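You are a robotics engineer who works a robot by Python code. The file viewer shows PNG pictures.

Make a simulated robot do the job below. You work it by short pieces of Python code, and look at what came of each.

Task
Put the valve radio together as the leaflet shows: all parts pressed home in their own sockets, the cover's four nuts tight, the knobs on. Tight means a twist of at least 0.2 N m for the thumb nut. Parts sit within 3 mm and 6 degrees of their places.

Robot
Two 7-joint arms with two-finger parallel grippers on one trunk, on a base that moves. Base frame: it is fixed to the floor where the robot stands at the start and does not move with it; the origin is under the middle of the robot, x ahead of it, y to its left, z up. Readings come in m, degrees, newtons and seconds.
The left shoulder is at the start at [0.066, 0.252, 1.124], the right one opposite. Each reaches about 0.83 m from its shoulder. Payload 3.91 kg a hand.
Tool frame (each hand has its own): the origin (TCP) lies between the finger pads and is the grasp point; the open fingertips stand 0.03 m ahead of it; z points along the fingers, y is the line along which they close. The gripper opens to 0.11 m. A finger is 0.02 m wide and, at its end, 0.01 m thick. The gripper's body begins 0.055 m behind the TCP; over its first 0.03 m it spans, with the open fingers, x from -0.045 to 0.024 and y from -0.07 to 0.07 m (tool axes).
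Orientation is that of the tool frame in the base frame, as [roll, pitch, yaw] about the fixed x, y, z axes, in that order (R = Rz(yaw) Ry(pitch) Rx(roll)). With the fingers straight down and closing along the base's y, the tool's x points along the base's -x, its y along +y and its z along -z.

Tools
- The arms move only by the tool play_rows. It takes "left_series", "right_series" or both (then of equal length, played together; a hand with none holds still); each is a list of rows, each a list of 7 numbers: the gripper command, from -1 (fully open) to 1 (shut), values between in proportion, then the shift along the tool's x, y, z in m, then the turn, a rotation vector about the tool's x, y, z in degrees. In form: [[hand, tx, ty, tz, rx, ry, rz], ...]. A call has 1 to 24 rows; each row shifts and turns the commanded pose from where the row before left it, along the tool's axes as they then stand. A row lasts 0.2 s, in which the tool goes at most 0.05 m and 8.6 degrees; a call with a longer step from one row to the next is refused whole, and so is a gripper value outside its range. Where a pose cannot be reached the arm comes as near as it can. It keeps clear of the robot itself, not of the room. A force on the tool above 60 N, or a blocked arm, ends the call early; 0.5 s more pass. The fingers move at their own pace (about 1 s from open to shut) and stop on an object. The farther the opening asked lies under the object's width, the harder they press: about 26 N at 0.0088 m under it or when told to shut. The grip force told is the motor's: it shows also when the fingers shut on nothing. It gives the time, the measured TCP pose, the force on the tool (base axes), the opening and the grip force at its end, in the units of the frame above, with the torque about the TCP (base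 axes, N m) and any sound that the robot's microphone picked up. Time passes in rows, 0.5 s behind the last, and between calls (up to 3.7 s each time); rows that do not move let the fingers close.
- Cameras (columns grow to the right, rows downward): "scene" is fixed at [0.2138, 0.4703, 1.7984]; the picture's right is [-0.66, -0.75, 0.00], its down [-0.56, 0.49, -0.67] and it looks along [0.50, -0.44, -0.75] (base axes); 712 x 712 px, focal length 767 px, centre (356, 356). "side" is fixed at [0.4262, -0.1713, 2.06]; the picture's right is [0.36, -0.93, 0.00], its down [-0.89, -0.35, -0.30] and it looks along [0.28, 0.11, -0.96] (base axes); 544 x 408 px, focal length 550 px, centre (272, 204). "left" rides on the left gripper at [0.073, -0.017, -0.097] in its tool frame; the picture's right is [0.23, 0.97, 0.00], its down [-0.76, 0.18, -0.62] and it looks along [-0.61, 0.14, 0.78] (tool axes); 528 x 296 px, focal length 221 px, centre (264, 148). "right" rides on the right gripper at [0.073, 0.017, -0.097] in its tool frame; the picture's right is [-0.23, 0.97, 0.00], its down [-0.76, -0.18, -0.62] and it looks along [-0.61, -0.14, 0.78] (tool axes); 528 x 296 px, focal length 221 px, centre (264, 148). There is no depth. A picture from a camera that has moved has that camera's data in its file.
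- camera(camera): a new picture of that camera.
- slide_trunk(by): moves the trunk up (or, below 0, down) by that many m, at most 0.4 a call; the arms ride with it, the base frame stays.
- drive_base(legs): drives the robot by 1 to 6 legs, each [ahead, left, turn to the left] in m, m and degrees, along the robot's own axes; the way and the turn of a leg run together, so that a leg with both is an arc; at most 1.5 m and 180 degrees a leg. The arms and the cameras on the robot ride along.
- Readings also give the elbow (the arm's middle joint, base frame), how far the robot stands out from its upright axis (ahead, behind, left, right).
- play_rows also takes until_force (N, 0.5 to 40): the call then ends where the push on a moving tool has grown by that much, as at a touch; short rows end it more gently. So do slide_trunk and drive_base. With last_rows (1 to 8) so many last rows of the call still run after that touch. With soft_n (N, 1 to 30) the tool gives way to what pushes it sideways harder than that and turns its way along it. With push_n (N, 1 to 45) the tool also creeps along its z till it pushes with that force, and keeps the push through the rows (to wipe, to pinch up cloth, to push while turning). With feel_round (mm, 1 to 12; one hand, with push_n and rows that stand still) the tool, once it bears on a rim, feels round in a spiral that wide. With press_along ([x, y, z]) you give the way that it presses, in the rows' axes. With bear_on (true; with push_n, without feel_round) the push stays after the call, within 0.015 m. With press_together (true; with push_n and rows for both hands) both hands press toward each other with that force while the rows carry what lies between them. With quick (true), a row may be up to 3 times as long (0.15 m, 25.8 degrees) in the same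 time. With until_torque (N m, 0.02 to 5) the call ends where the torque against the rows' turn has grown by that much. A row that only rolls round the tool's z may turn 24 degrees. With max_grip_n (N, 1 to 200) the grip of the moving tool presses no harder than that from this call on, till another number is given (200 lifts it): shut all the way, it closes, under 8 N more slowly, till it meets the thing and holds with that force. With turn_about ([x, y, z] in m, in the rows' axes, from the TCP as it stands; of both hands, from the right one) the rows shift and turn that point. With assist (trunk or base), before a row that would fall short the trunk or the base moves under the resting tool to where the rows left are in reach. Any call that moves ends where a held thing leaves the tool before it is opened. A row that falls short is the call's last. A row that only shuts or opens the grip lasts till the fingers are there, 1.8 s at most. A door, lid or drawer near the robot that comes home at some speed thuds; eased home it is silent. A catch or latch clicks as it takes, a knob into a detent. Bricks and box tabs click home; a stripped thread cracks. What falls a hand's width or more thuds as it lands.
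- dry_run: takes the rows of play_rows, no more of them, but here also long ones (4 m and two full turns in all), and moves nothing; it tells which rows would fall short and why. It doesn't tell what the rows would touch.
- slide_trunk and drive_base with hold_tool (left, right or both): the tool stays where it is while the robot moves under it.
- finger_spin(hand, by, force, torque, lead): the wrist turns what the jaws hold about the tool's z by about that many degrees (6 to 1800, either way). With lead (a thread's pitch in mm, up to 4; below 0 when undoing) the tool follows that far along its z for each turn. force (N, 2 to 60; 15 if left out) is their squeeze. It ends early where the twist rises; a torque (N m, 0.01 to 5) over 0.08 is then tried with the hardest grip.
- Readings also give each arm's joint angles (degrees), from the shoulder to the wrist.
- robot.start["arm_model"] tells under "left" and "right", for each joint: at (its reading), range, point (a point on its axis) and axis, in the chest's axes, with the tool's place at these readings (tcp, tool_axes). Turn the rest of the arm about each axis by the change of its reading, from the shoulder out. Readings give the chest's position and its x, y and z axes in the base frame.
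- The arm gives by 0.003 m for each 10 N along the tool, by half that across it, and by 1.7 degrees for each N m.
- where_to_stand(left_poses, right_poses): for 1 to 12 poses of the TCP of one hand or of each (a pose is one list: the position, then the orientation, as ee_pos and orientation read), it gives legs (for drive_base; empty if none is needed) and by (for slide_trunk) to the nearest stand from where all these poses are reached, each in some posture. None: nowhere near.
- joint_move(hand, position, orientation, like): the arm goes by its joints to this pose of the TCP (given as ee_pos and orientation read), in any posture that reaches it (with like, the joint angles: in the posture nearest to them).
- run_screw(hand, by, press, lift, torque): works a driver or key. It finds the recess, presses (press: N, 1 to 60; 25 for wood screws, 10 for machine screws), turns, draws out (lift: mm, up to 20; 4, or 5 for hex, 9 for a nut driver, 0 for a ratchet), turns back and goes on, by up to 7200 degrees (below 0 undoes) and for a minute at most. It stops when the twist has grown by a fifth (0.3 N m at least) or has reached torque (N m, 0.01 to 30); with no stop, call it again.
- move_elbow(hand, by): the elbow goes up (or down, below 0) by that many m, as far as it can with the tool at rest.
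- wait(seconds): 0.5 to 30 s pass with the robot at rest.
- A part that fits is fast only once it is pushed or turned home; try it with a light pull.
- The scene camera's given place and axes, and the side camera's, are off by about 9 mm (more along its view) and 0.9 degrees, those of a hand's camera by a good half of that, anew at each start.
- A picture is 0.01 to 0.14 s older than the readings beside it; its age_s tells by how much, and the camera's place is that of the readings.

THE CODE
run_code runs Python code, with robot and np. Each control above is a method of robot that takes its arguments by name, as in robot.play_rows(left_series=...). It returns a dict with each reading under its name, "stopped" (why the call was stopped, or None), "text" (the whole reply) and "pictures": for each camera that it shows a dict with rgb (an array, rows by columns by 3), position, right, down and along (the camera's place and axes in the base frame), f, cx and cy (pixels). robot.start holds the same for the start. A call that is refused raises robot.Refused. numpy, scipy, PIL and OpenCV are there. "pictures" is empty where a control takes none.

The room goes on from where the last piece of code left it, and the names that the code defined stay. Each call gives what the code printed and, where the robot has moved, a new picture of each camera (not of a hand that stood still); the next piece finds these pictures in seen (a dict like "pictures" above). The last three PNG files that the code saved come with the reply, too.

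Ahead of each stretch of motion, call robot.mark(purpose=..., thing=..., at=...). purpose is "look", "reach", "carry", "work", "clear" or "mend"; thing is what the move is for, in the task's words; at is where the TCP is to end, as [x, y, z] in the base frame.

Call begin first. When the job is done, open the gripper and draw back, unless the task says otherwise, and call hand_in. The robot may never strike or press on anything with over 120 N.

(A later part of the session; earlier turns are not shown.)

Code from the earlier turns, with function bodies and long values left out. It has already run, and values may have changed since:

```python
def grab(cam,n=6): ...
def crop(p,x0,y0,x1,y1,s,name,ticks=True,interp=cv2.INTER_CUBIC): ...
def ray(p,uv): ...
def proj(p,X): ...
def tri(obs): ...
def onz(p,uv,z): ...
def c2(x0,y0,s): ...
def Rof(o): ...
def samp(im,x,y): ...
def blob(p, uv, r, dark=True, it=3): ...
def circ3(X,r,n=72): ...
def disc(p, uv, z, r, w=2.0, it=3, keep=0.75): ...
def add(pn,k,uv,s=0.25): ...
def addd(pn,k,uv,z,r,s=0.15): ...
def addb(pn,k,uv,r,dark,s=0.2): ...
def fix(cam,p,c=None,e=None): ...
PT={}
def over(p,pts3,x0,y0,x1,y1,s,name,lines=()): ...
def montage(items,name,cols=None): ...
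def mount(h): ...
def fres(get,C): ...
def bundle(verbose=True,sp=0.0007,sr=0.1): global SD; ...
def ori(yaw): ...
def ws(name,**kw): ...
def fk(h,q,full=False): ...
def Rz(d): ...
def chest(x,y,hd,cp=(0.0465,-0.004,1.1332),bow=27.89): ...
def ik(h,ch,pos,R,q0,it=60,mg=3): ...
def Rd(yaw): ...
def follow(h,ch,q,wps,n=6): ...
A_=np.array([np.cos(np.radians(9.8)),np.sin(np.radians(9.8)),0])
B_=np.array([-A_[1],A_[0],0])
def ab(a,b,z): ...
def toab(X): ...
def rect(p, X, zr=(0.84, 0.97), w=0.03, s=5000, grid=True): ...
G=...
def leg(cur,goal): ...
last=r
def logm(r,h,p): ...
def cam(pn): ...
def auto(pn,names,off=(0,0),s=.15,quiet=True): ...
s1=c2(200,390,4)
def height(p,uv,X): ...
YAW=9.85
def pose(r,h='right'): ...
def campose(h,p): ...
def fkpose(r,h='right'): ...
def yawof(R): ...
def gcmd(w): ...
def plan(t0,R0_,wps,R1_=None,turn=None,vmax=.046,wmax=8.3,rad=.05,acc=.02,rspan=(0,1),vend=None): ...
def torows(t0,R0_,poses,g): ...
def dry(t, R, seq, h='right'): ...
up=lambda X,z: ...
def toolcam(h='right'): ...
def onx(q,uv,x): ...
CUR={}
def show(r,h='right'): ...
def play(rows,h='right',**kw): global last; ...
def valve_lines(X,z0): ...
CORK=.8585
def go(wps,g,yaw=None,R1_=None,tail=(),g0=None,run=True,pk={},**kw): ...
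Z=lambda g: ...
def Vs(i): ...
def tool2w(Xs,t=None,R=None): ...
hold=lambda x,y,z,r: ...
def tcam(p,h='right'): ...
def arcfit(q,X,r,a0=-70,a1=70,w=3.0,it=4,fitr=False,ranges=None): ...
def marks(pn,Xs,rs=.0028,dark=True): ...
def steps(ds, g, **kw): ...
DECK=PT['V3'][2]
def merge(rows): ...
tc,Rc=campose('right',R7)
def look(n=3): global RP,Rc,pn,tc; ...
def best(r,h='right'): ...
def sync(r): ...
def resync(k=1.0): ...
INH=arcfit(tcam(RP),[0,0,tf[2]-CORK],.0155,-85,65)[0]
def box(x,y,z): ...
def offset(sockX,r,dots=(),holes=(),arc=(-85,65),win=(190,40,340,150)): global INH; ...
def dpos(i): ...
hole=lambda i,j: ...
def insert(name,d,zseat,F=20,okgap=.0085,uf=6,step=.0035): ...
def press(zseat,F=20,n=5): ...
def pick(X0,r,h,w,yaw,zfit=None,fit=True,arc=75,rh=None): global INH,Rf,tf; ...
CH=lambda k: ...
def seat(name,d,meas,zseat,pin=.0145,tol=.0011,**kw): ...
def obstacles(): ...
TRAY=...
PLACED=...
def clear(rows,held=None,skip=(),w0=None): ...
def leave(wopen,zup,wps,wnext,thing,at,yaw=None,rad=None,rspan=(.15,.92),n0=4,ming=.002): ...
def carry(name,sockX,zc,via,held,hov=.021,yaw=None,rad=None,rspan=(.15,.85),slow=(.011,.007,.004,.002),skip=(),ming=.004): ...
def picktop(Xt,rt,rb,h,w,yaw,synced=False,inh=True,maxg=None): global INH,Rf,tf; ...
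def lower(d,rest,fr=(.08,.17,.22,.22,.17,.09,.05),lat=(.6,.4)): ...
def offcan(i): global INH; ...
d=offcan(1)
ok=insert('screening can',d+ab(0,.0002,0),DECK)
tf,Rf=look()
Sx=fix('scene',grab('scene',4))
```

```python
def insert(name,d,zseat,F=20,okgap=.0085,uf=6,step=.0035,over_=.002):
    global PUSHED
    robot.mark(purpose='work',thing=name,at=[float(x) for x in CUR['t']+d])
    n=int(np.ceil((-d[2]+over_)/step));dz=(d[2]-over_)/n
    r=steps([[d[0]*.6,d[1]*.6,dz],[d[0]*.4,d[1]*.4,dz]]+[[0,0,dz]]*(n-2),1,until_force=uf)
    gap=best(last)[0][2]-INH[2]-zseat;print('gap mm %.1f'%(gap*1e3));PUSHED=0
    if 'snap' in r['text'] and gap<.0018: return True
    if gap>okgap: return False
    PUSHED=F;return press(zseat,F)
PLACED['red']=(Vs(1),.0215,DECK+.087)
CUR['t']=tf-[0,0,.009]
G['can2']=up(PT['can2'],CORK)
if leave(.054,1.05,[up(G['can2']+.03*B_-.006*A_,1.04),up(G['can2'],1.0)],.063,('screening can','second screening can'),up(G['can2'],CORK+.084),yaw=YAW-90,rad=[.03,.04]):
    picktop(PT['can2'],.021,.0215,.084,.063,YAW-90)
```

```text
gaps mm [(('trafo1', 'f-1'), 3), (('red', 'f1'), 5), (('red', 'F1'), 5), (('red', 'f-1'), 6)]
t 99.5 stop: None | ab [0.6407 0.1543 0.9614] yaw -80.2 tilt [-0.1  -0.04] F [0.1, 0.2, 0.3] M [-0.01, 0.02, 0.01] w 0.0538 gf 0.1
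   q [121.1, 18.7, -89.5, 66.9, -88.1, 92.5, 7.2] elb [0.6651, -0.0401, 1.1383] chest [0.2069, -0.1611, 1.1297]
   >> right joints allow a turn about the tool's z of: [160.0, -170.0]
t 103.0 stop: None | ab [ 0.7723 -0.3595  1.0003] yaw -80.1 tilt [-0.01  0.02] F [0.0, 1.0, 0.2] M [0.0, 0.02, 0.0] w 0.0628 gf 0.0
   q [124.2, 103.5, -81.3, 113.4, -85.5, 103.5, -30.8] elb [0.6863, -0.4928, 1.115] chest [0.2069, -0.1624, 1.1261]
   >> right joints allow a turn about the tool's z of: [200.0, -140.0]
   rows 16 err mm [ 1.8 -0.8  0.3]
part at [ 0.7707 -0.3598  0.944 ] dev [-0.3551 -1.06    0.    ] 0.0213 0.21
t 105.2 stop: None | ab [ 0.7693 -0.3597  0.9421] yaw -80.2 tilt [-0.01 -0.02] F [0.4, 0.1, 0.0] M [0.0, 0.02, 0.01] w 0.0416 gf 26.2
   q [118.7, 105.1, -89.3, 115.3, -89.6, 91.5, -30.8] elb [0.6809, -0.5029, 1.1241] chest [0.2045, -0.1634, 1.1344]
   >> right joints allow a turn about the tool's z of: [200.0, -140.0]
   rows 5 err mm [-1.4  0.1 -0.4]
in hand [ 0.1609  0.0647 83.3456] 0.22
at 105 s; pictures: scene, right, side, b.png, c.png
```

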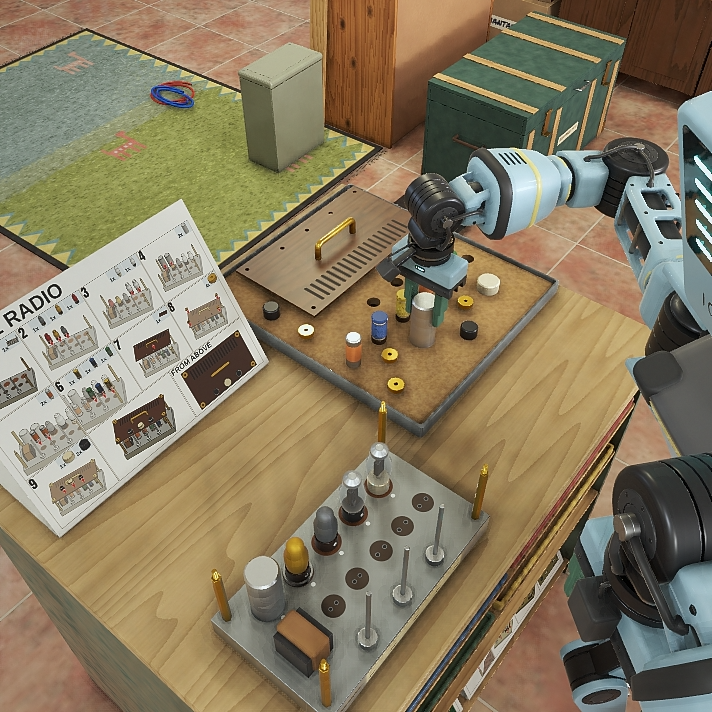

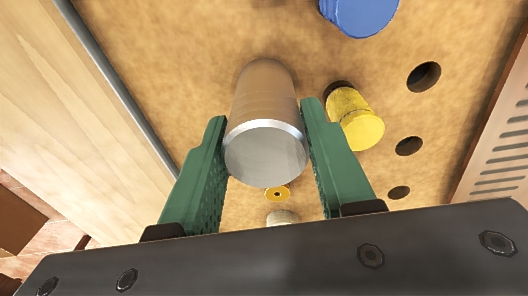

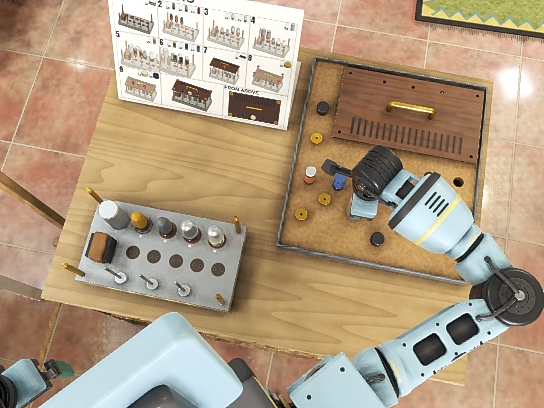

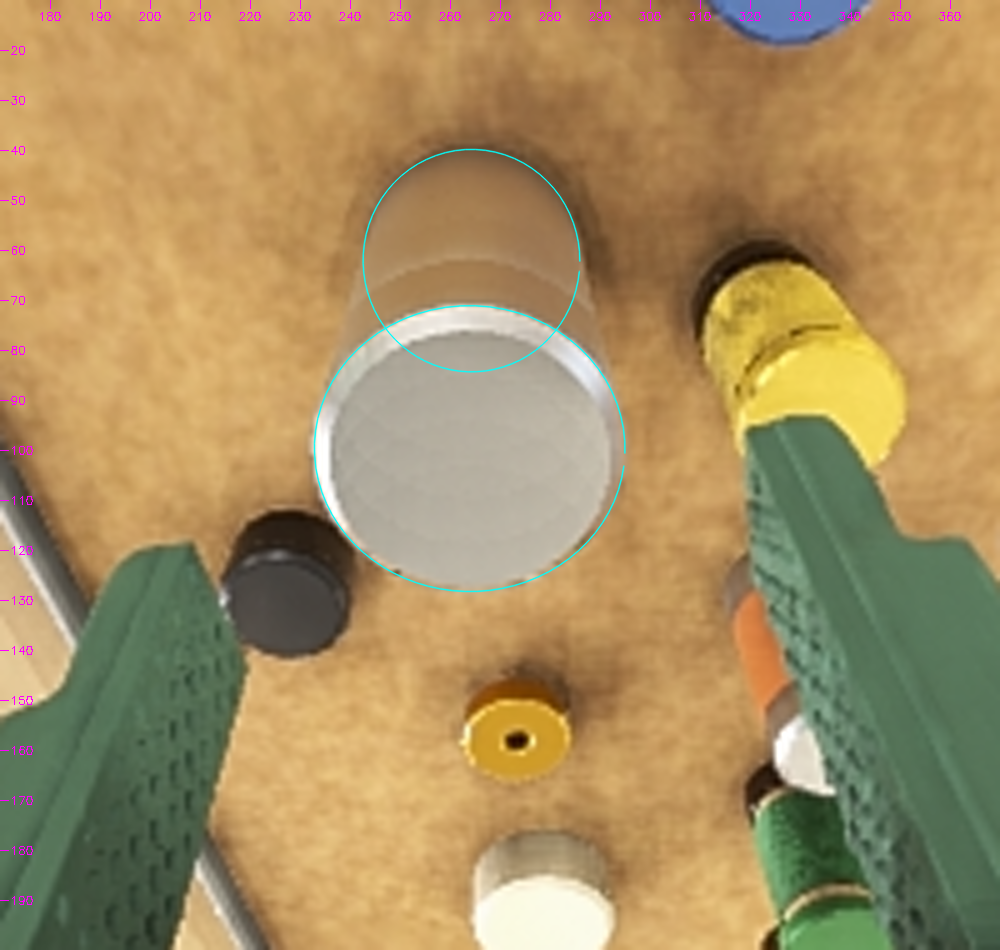

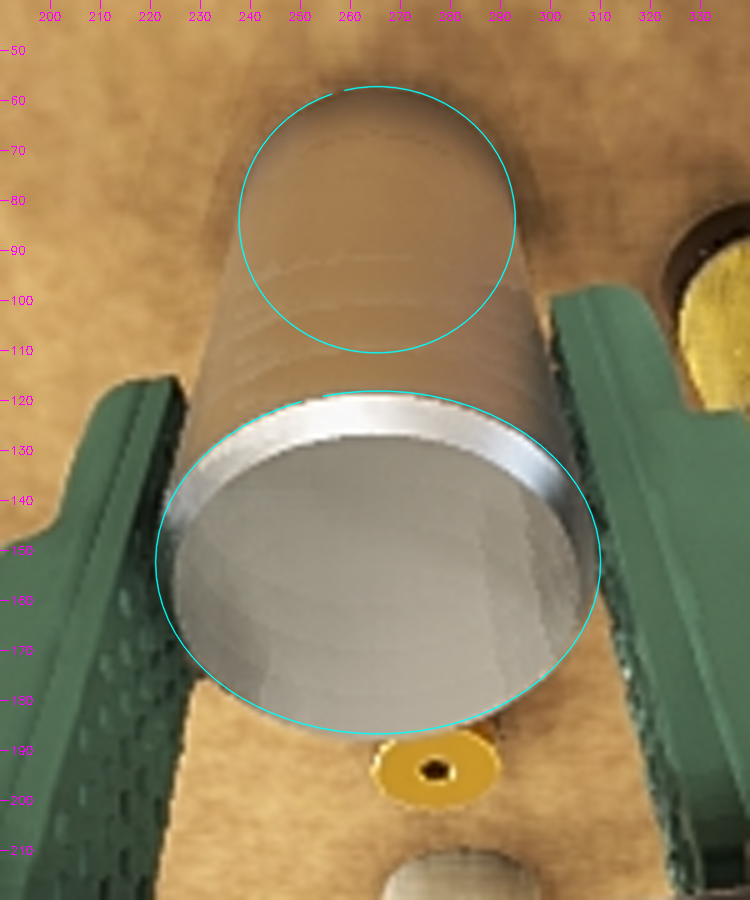

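```python
del TRAY['can2']
if carry('second screening can',Vs(2),1.074,[ab(.74,-.11,0),ab(.705,.035,0)],(.0215,.083),hov=.089,rad=[.04,.08,.05,.015],slow=(.004,.002),skip=('amb',)):
    m=lambda:offset(Vs(2),.0215,[],CH('C1'),arc=(-75,-20),win=(170,10,340,170));I0=INH.copy();d=m()
    if np.linalg.norm(INH-I0)<.001 and np.linalg.norm(d[:2])<.005:
        lower(d,.016);d=m()
```

```text
gaps mm [(('yellow', 'f1'), 12), (('red', 'part'), 13), (('grey', 'part'), 19), (('yellow', 'part'), 23)]
t 109.2 stop: None | ab [0.6405 0.0988 1.048 ] yaw -80.1 tilt [-0.03 -0.17] F [-0.4, -0.6, -0.3] M [-0.02, 0.02, 0.0] w 0.0416 gf 25.6
   q [128.1, 27.6, -86.5, 79.3, -82.5, 99.9, 11.6] elb [0.6972, -0.0832, 1.1801] chest [0.2052, -0.1633, 1.1348]
   >> right joints allow a turn about the tool's z of: [160.0, -180.0]
   rows 18 err mm [ 0.8  1.3 -8.4]
   err mm [ 0.8  1.3 -2.4]
in hand [ 0.2076  0.0531 83.3456] 0.11
marks [array([-1.2,  0.8]), array([-1.3,  0.6])]
offset mm [ -0.1244  -1.4316 -85.8986] fused-cam [ 1.1314 -0.69    0.4316]
t 111.0 stop: None | ab [0.6382 0.0968 0.9782] yaw -80.1 tilt [-0.   -0.22] F [-0.1, 0.1, -0.3] M [0.02, -0.01, 0.02] w 0.0416 gf 25.8
   q [123.6, 29.1, -90.6, 83.1, -85.4, 92.9, 13.0] elb [0.7033, -0.0877, 1.1521] chest [0.2063, -0.1639, 1.1314]
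   >> right joints allow a turn about the tool's z of: [160.0, -180.0]
in hand [-0.0738 -0.2192 83.3456] 0.31
marks [array([-1.4, -0.9]), array([-1.5, -0.7])]
offset mm [  1.2967  -0.7475 -16.2523] fused-cam [ 0.5183 -0.7916  0.334 ]
at 111 s; pictures: scene, right, side, a.png
```

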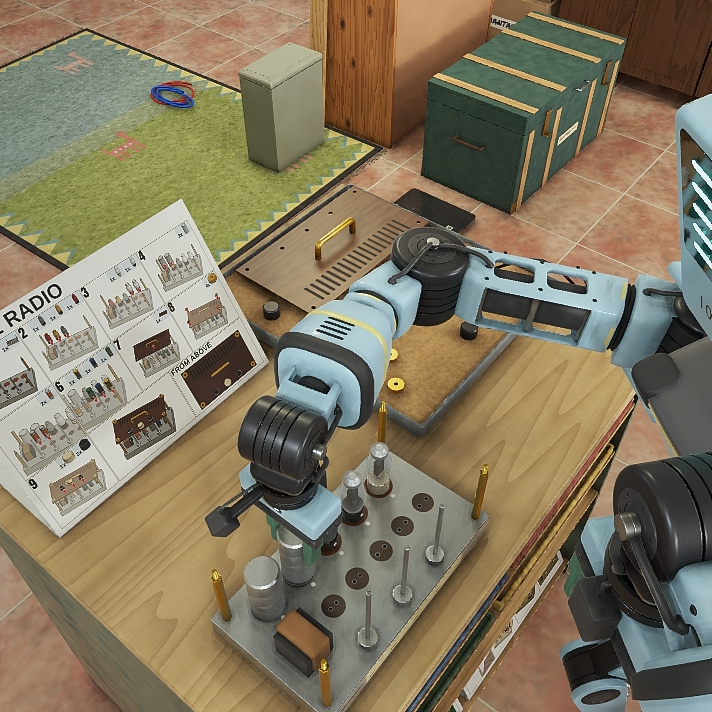

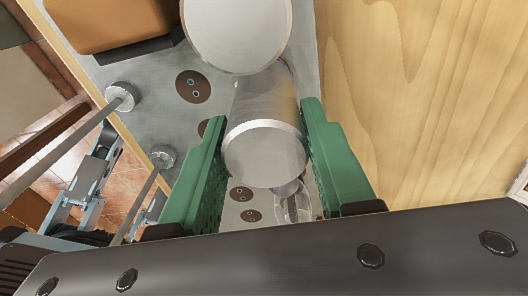

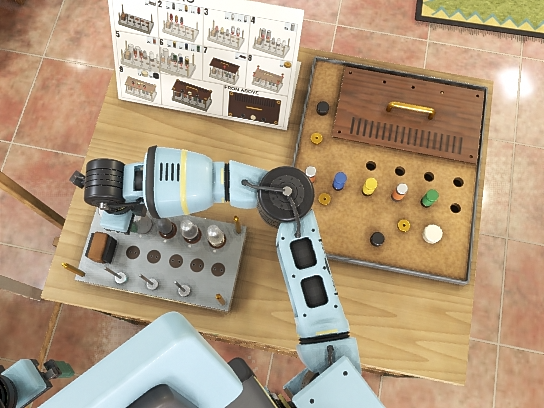

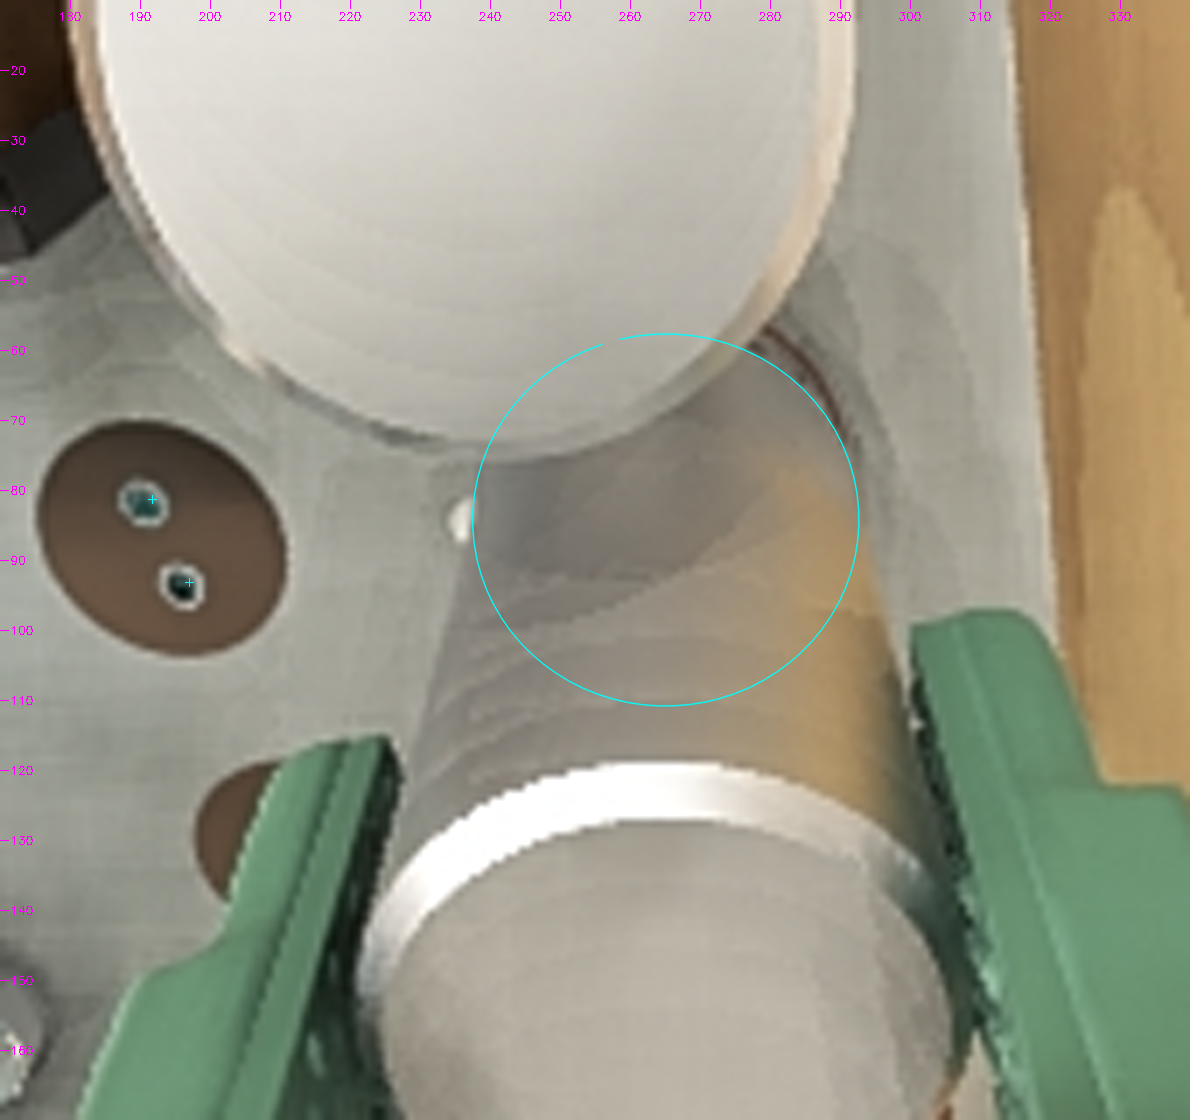

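```python
d=d+ab(-.00025,-.0002,0)
ok=insert('second screening can',d*[.9,.9,1],DECK,over_=.003);print(ok)
tf,Rf=look();Sx=fix('scene',grab('scene',4));montage([(RP,200,30,330,200,5),(Sx,230,500,350,630,7)],'b.png')
```

```text
t 113.1 stop: stopped in row 6 (right hand): the force on the tool changed by as much as was asked; the commanded pose now lies on the row's line, as far along as the tool got | ab [0.6404 0.0968 0.9624] yaw -80.1 tilt [-0.08  0.01] F [-1.1, 2.2, 0.7] M [0.1, 0.03, 0.01] w 0.0416 gf 25.7
   q [122.2, 29.5, -91.0, 83.5, -86.6, 91.4, 13.0] elb [0.7034, -0.0893, 1.1444] chest [0.2063, -0.1636, 1.1313]
   >> right joints allow a turn about the tool's z of: [160.0, -180.0]
   >> heard: snap
   >> stopped in row 6 (right hand): the force on the tool changed by as much as was asked; the commanded pose now lies on the row's line, as far along as the tool got
gap mm 1.0
True
at 113 s; pictures: scene, right, side, b.png
```

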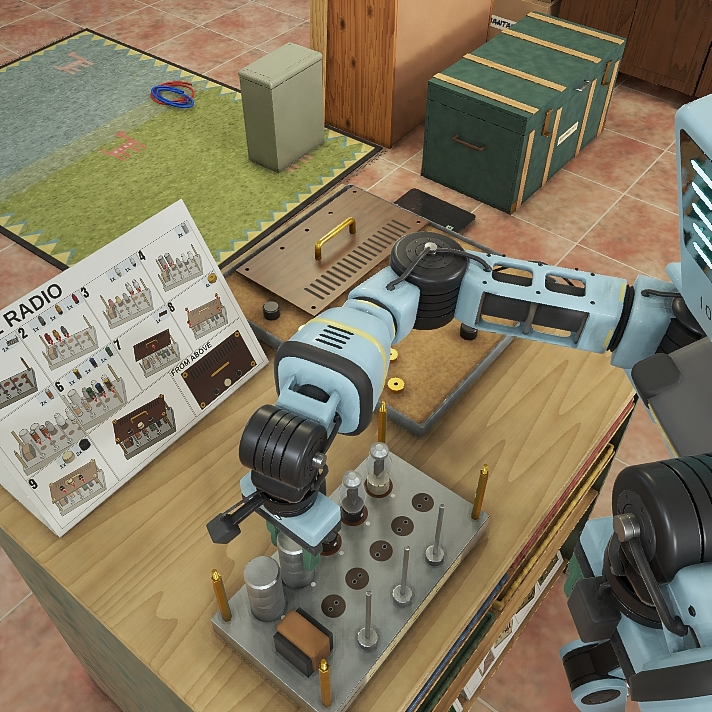

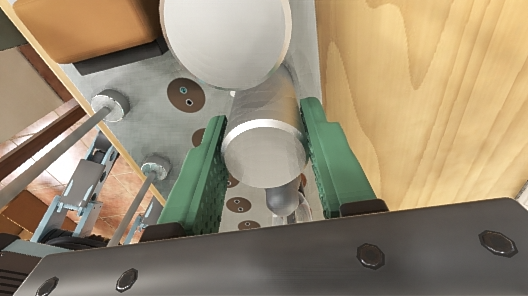

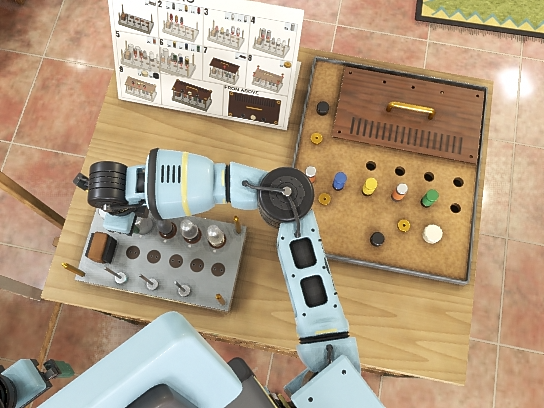

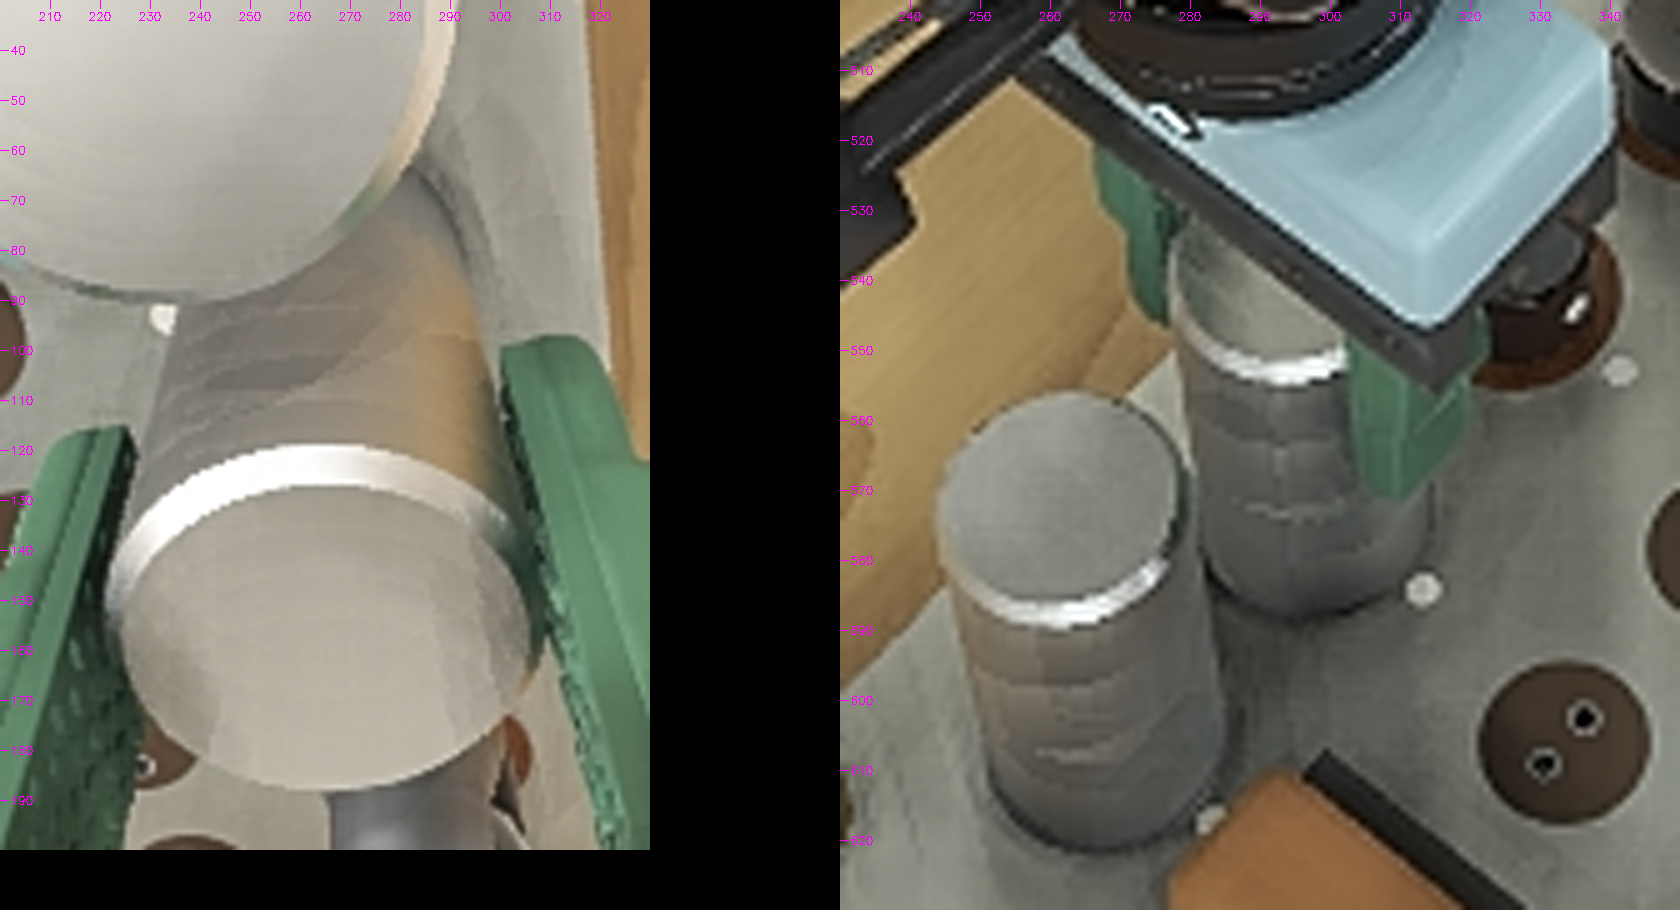

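```python
PLACED['amb']=(Vs(2),.0215,DECK+.087)
S=cam('S1');print(toab(onz(S,s1(397,870),.9185)),toab(onz(S,s1(530,985),.9185)))
CUR['t']=tf.copy()
Y2=YAW-180
if leave(.054,1.05,[up(PT['capA']+.03*B_-.015*A_,1.04),up(PT['capA'],.975)],.046,('second screening can','orange capacitor'),up(PT['capA'],CORK+.061),yaw=Y2,rad=[.03,.05],rspan=(.16,.9)):
    picktop(PT['capA'],.012,.0125,.061,.046,Y2)
```

```text
[0.5936 0.1444 0.9185] [0.5407 0.1464 0.9185]
   gaps mm [(('amb', 'f-1'), 5), (('amb', 'F-1'), 5), (('amb', 'f1'), 6), (('amb', 'F1'), 6)]
t 113.6 stop: None | ab [0.6394 0.0953 0.9621] yaw -80.1 tilt [-0.09 -0.02] F [0.9, -0.4, 1.0] M [-0.04, 0.0, 0.01] w 0.0538 gf 0.1
   q [122.2, 29.7, -91.1, 83.8, -86.6, 91.4, 13.1] elb [0.7035, -0.0907, 1.1429] chest [0.2063, -0.1639, 1.1314]
   >> right joints allow a turn about the tool's z of: [160.0, -180.0]
t 117.3 stop: None | ab [ 0.8235 -0.2449  0.9747] yaw -170.2 tilt [-0.13  0.09] F [0.1, 0.5, 0.1] M [0.01, -0.02, -0.01] w 0.0461 gf 0.0
   q [126.1, 82.9, -91.0, 99.1, -88.1, 96.7, 65.4] elb [0.7484, -0.3878, 1.1303] chest [0.2049, -0.1633, 1.1292]
   >> right joints allow a turn about the tool's z of: [100.0, -230.0]
   rows 16 err mm [-0.9 -1.5 -0.3]
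part at [ 0.824  -0.2428  0.9173] dev [0.8474 1.1843 0.    ] 0.0123 0.2
t 119.1 stop: None | ab [ 0.8238 -0.2437  0.9214] yaw -170.2 tilt [-0.19  0.1 ] F [0.6, 0.1, -0.3] M [0.02, 0.0, 0.0] w 0.0236 gf 25.6
   q [120.2, 83.1, -94.7, 99.6, -90.3, 87.7, 65.5] elb [0.7447, -0.3882, 1.1245] chest [0.2059, -0.1642, 1.1336]
   >> right joints allow a turn about the tool's z of: [100.0, -230.0]
   rows 5 err mm [-0.3 -0.9  1.9]
in hand [-0.2816 -0.5092 63.1803] 0.13
at 119 s; pictures: scene, right, side, b.png, c.png
```

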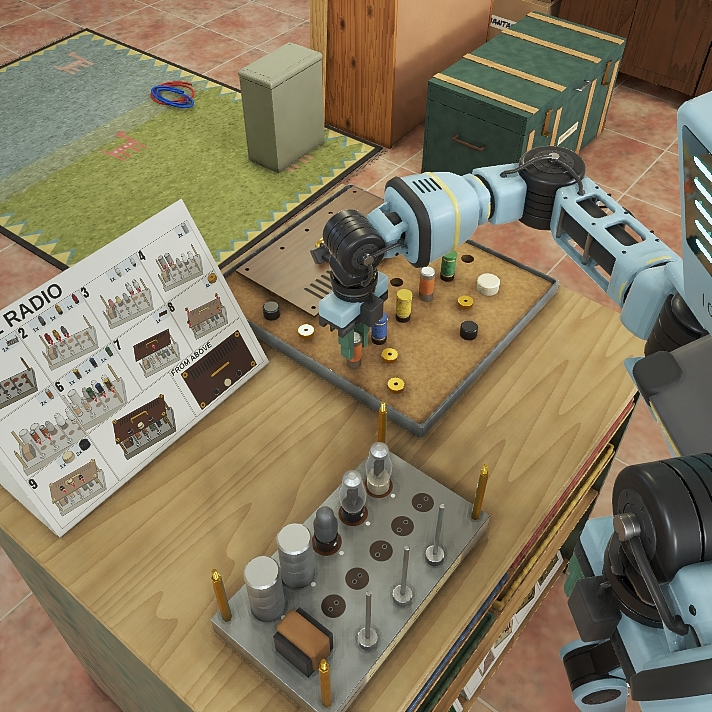

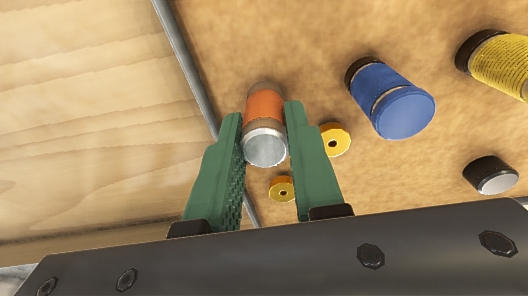

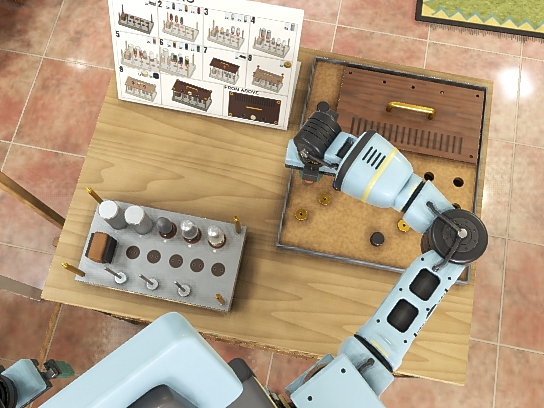

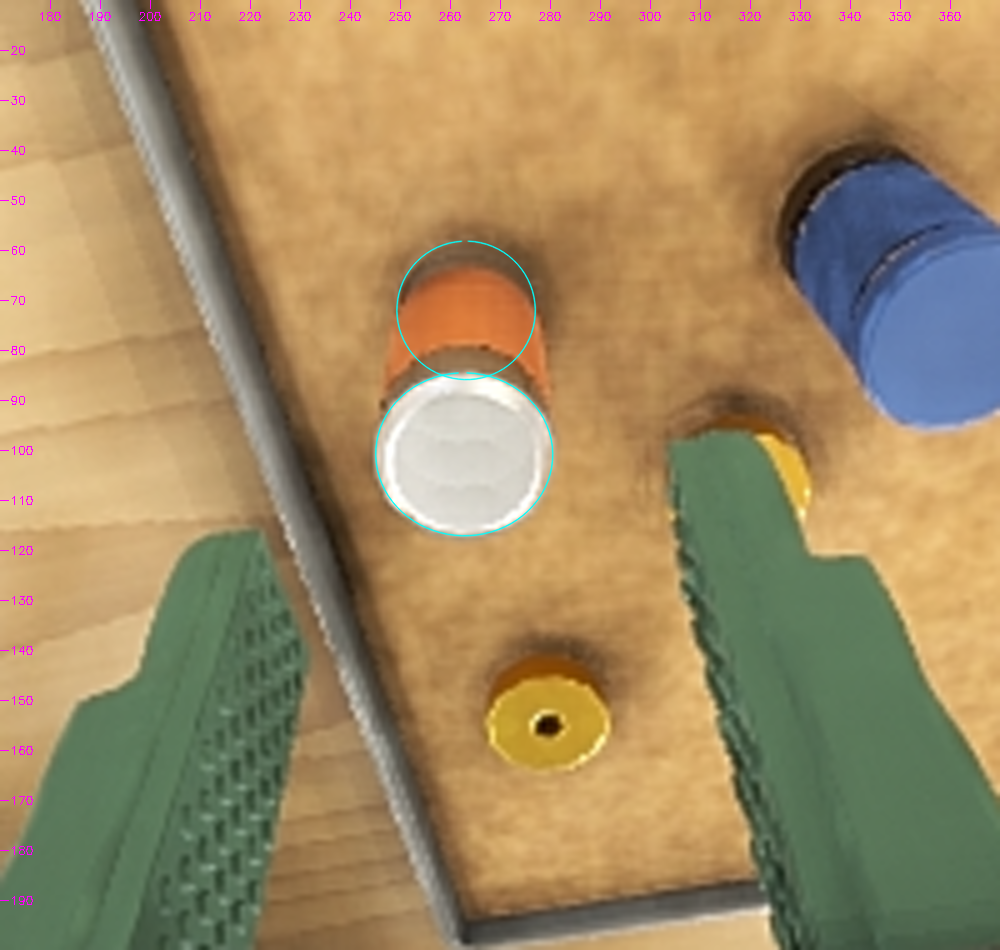

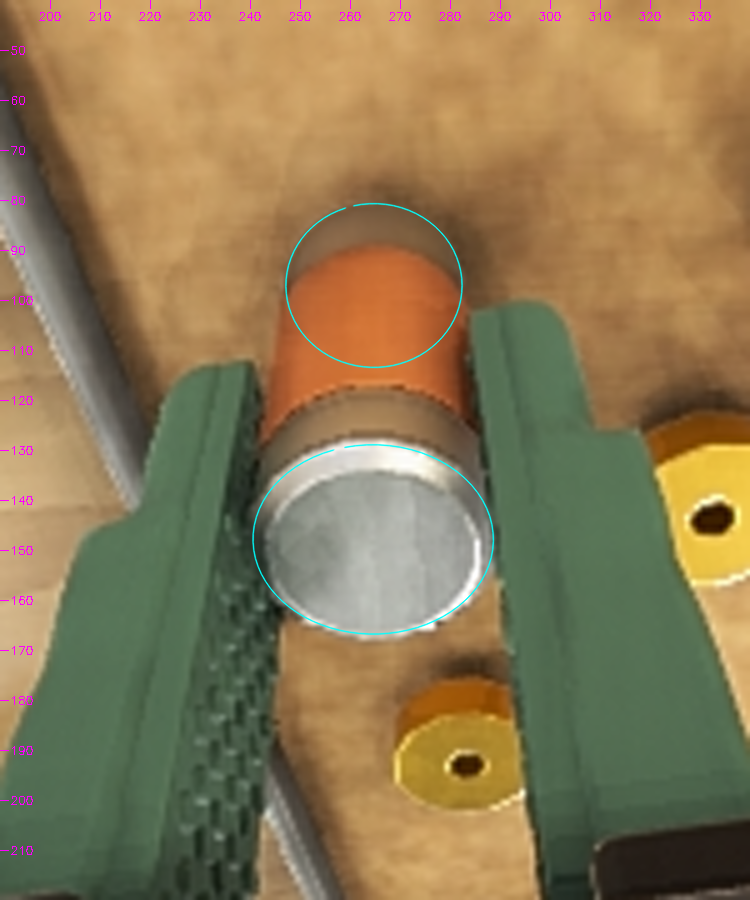

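```python
del TRAY['capA']
if carry('orange capacitor',PT['C1'],1.068,[],(.0125,.077),rad=[.05,.035]):
    m=lambda:offset(PT['C1'],.0125,[],CH('C2'),arc=(-75,55),win=(200,30,370,170));d=m()
```

```text
gaps mm [(('trafo1', 'F-1'), 11), (('trafo1', 'f-1'), 12), (('sh1', 'body'), 12), (('sh2', 'body'), 12)]
t 123.6 stop: None | ab [0.576  0.1033 0.9626] yaw -170.3 tilt [-0.21  0.11] F [0.1, 0.1, -0.5] M [0.01, -0.01, -0.01] w 0.0236 gf 25.8
   q [124.1, 25.8, -93.6, 90.3, -84.5, 89.3, 113.4] elb [0.6942, -0.0734, 1.1528] chest [0.2062, -0.1627, 1.1321]
   >> right joints allow a turn about the tool's z of: [60.0, -280.0]
   rows 20 err mm [ -0.3   0.  -23.7]
   err mm [-0.3  0.   0.3]
in hand [-0.1241 -0.3826 63.1803] 0.14
marks [array([-0.8, -0.4]), array([-0.1, -1. ])]
offset mm [  0.1534   0.3294 -20.8875] fused-cam [0.3242 0.3126 0.249 ]
at 124 s; pictures: scene, right, side, a.png
```

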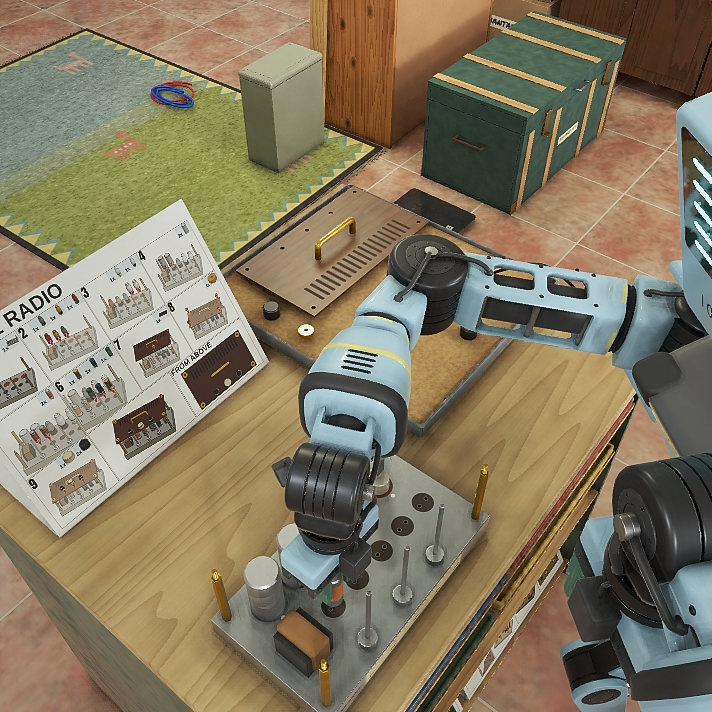

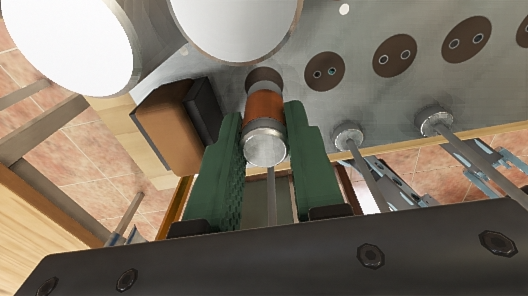

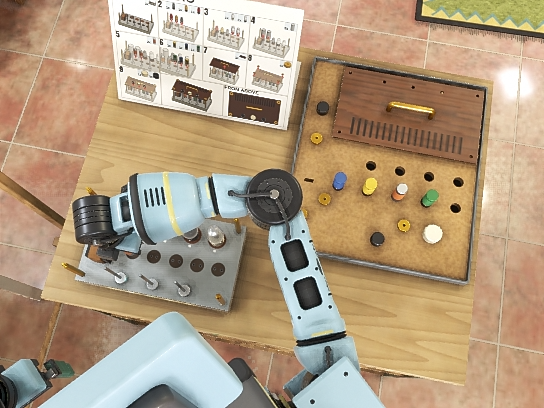

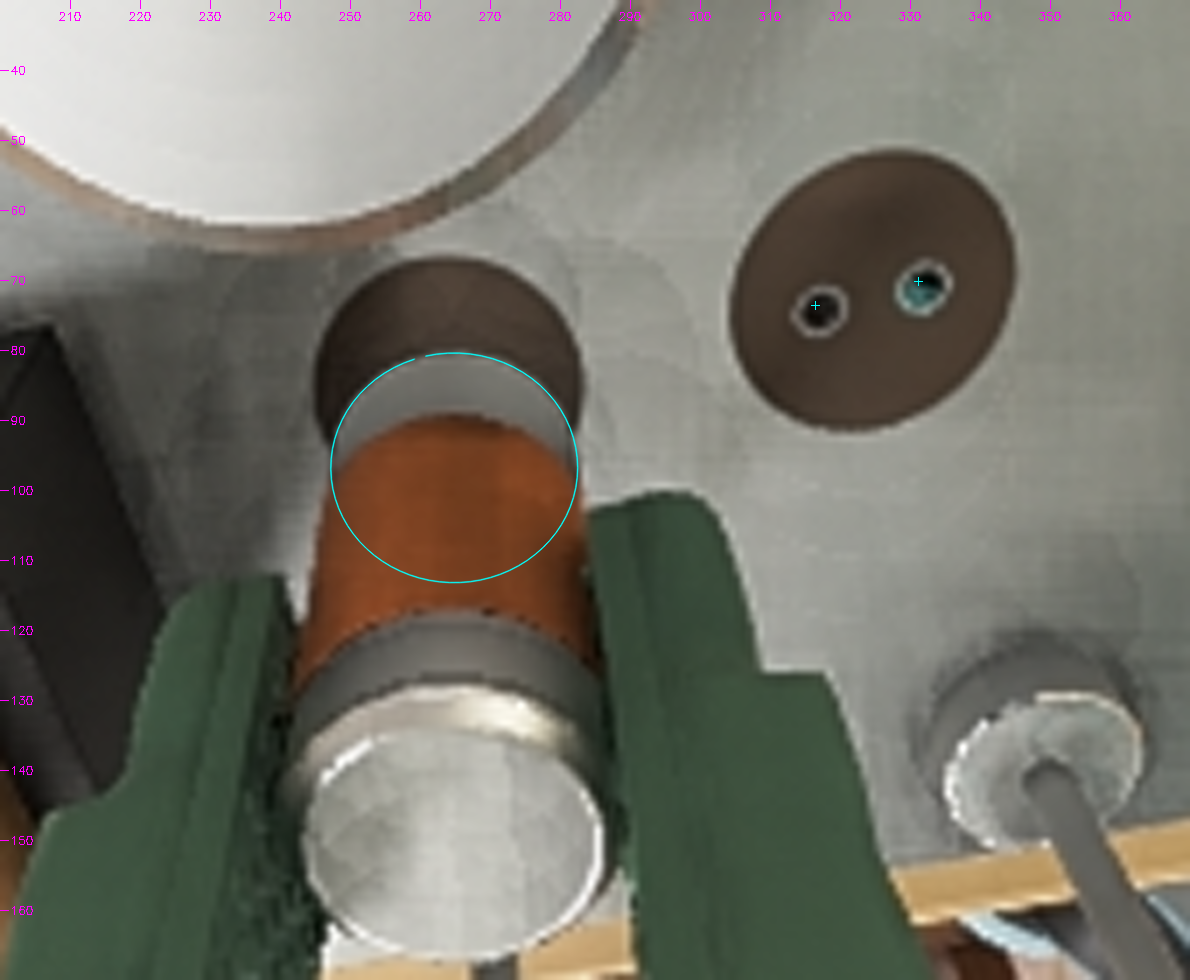

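```python
def offC(k,r,nb=None,arc=(-75,55),sarc=(-55,55),fresh=True):
    global INH
    if fresh: look()
    INH,_,e=arcfit(tcam(RP),INH,r,*arc,w=2);print('in hand',INH*1e3,round(e,2))
    q=cam(pn);X,rr,e=arcfit(q,PT[k],.0151,YAW+sarc[0],YAW+sarc[1],w=3);es=[X-PT[k]];L=[circ3(X,.0151)]
    if nb:
        c,rr,e2=disc(q,proj(q,PT[nb]),DECK,.0151,w=3);Y=onz(q,c,DECK);es.append(Y-PT[nb]);L.append(circ3(Y,rr))
    print('marks',[np.round(toab(x)[:2]*1e3,1) for x in es],round(e,2))
    d=PT[k]+np.mean(es,0)-tool2w(INH);print('offset mm',toab(d)*1e3)
    over(q,[],200,30,370,170,6,'a.png',[tool2w(circ3(INH,r))]+L);return d
d=offC('C1',.0125,'C2',fresh=False)
ok=seat('orange capacitor',d,lambda:offC('C1',.0125,'C2'),DECK);print(ok)
crop(grab('side',3),290,160,350,200,12,'b.png')
```

```text
in hand [-0.1241 -0.3826 63.1803] 0.14
marks [array([-0.5, -0.5]), array([-0.7, -0.4])] 0.08
offset mm [ -0.0373   0.5801 -20.8975]
t 125.5 stop: stopped in row 7 (right hand): the force on the tool changed by as much as was asked; the commanded pose now lies on the row's line, as far along as the tool got | ab [0.5754 0.1039 0.9464] yaw -170.3 tilt [ 0.07 -0.02] F [-0.1, 0.8, -2.0] M [0.02, 0.02, 0.01] w 0.0236 gf 26.2
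   q [122.5, 25.9, -94.1, 90.6, -85.9, 87.8, 113.5] elb [0.6953, -0.0721, 1.1464] chest [0.2062, -0.1627, 1.1321]
   >> right joints allow a turn about the tool's z of: [60.0, -280.0]
   >> stopped in row 7 (right hand): the force on the tool changed by as much as was asked; the commanded pose now lies on the row's line, as far along as the tool got
gap mm 5.2
t 126.8 stop: None | ab [0.5757 0.103  0.9409] yaw -170.2 tilt [0.44 0.29] F [0.1, -1.2, 19.3] M [-0.07, -0.09, -0.05] w 0.0236 gf 26.0
   q [121.9, 26.0, -94.3, 90.7, -86.8, 87.2, 113.6] elb [0.6921, -0.0746, 1.1404] chest [0.2043, -0.1647, 1.132]
   >> right joints allow a turn about the tool's z of: [60.0, -280.0]
   >> heard: snap
gap mm -0.3
True
at 127 s; pictures: scene, right, side, a.png, b.png
```

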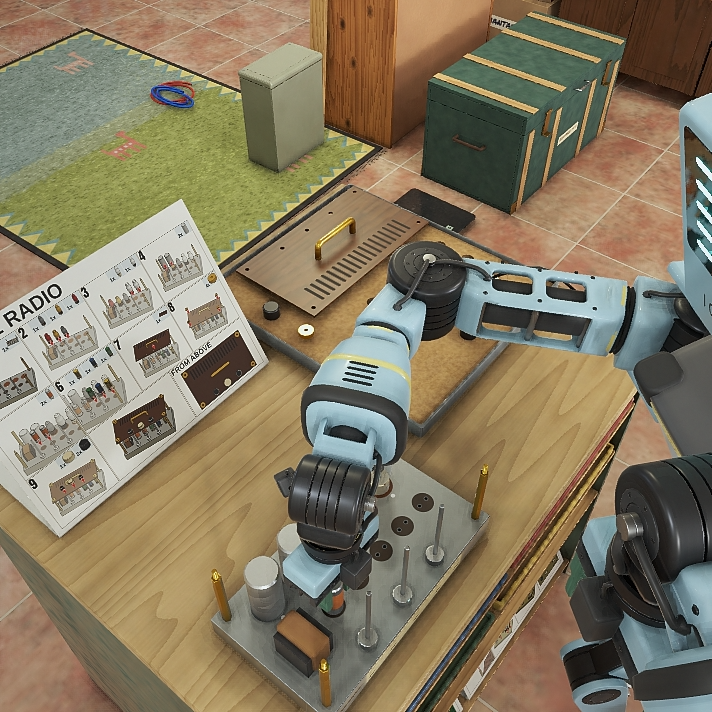

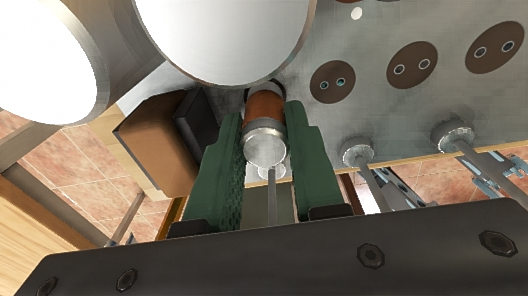

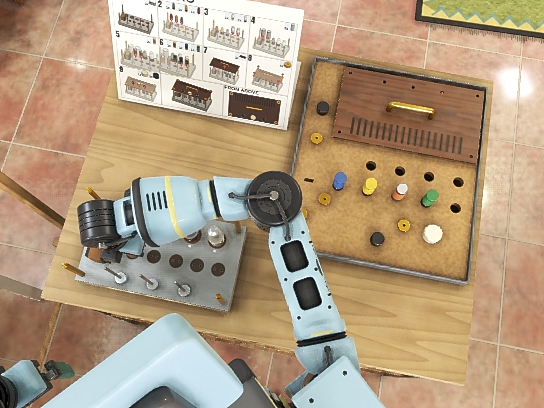

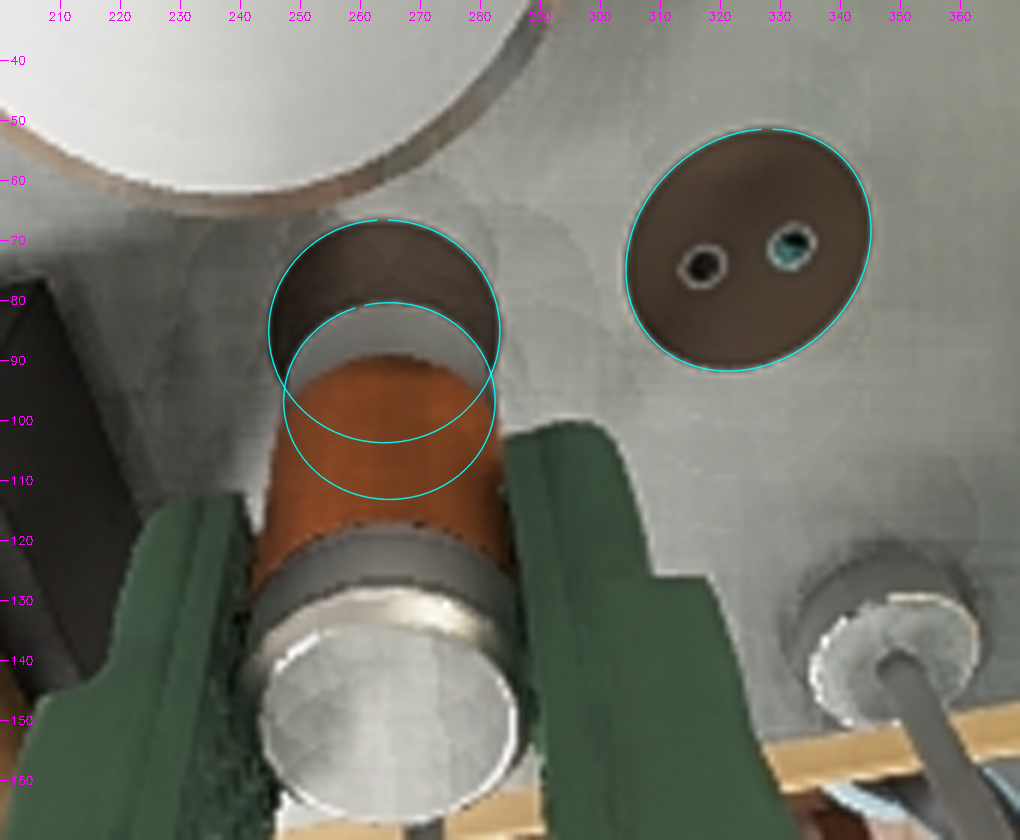

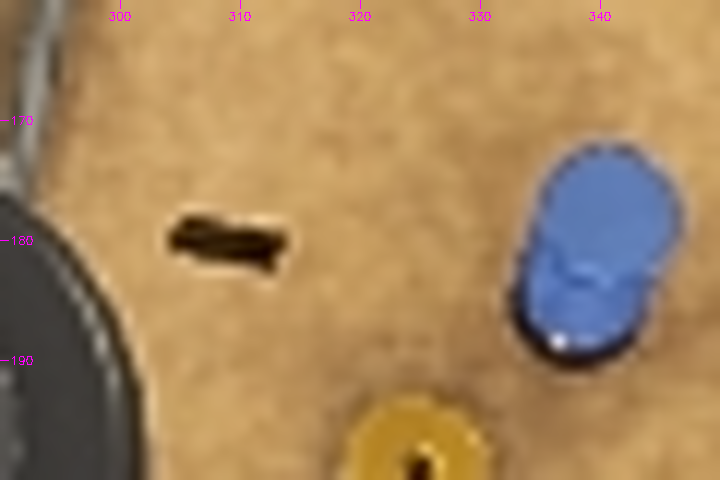

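```python
PLACED['capA']=(PT['C1'],.0125,DECK+.06)
def fetch(prev,name,k,rt,rb,h=.061,wopen=.034):
    tf,Rf=look();CUR['t']=tf-[0,0,.009*PUSHED/20]
    if not leave(wopen,1.05,[up(PT[k]+.03*B_-.015*A_,1.04),up(PT[k],.975)],.046,(prev,name),up(PT[k],CORK+h),yaw=Y2,rad=[.03,.05]): return False
    return picktop(PT[k],rt,rb,h,.046,Y2)
if fetch('orange capacitor','second orange capacitor','capB',.012,.0125):
    del TRAY['capB']
    if carry('second orange capacitor',PT['C2'],1.068,[ab(.60,-.10,0)],(.0125,.077),rad=[.05,.08,.035]):
        m=lambda:offC('C2',.0125,'C3');d=m()
```

```text
gaps mm [(('capA', 'f-1'), 4), (('capA', 'F-1'), 4), (('trafo1', 'F-1'), 4), (('capA', 'f1'), 5)]
t 128.2 stop: None | ab [0.5754 0.1033 0.9411] yaw -170.3 tilt [0.14 0.24] F [-1.1, -0.4, 0.2] M [-0.02, -0.03, -0.06] w 0.034 gf 0.0
   q [122.0, 25.9, -94.2, 90.8, -86.6, 87.4, 113.7] elb [0.6915, -0.0741, 1.1444] chest [0.2053, -0.1638, 1.1316]
   >> right joints allow a turn about the tool's z of: [60.0, -280.0]
t 132.3 stop: None | ab [ 0.8261 -0.4479  0.9777] yaw -170.3 tilt [-0.16 -0.01] F [-1.2, 0.4, 0.0] M [0.01, -0.04, 0.0] w 0.0458 gf 0.2
   q [124.1, 108.1, -86.8, 98.8, -90.6, 99.4, 39.6] elb [0.6693, -0.5094, 1.1181] chest [0.2055, -0.163, 1.1339]
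   >> right joints allow a turn about the tool's z of: [130.0, -210.0]
   rows 18 err mm [ 1.5 -0.5  2.7]
part at [ 0.8243 -0.4466  0.9174] dev [-0.963   1.1667  0.    ] 0.0121 0.19
t 134.2 stop: None | ab [ 0.8242 -0.4468  0.9185] yaw -170.3 tilt [-0.16  0.08] F [0.3, 0.1, 0.3] M [0.01, 0.03, 0.02] w 0.0238 gf 26.4
   q [119.9, 108.9, -94.0, 99.9, -91.1, 88.1, 40.1] elb [0.667, -0.5146, 1.1191] chest [0.2055, -0.163, 1.1338]
   >> right joints allow a turn about the tool's z of: [130.0, -210.0]
   rows 5 err mm [-0.2 -0.2 -1. ]
in hand [ 1.0106  2.0235 60.0734] 0.52
   gaps mm [(('capA', 'F-1'), 6), (('capA', 'f-1'), 10), (('sh1', 'body'), 11), (('sh2', 'body'), 11)]
t 139.1 stop: None | ab [0.5737 0.0593 0.9572] yaw -170.3 tilt [-0.16  0.06] F [-0.2, -0.6, 0.3] M [-0.01, -0.03, 0.02] w 0.0238 gf 26.1
   q [119.8, 32.9, -88.9, 101.2, -87.9, 91.9, 117.4] elb [0.7161, -0.1062, 1.1375] chest [0.2055, -0.1632, 1.1344]
   >> right joints allow a turn about the tool's z of: [50.0, -280.0]
   rows 23 err mm [ -1.4   0.4 -25.9]
   err mm [-1.4  0.4 -1.9]
in hand [ 0.5506 -0.1031 60.0734] 0.12
marks [array([ 0.1, -0.3]), array([-0., -0.])] 0.07
offset mm [  1.4669  -1.9192 -17.4632]
at 139 s; pictures: scene, right, side, b.png, c.png, a.png
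```

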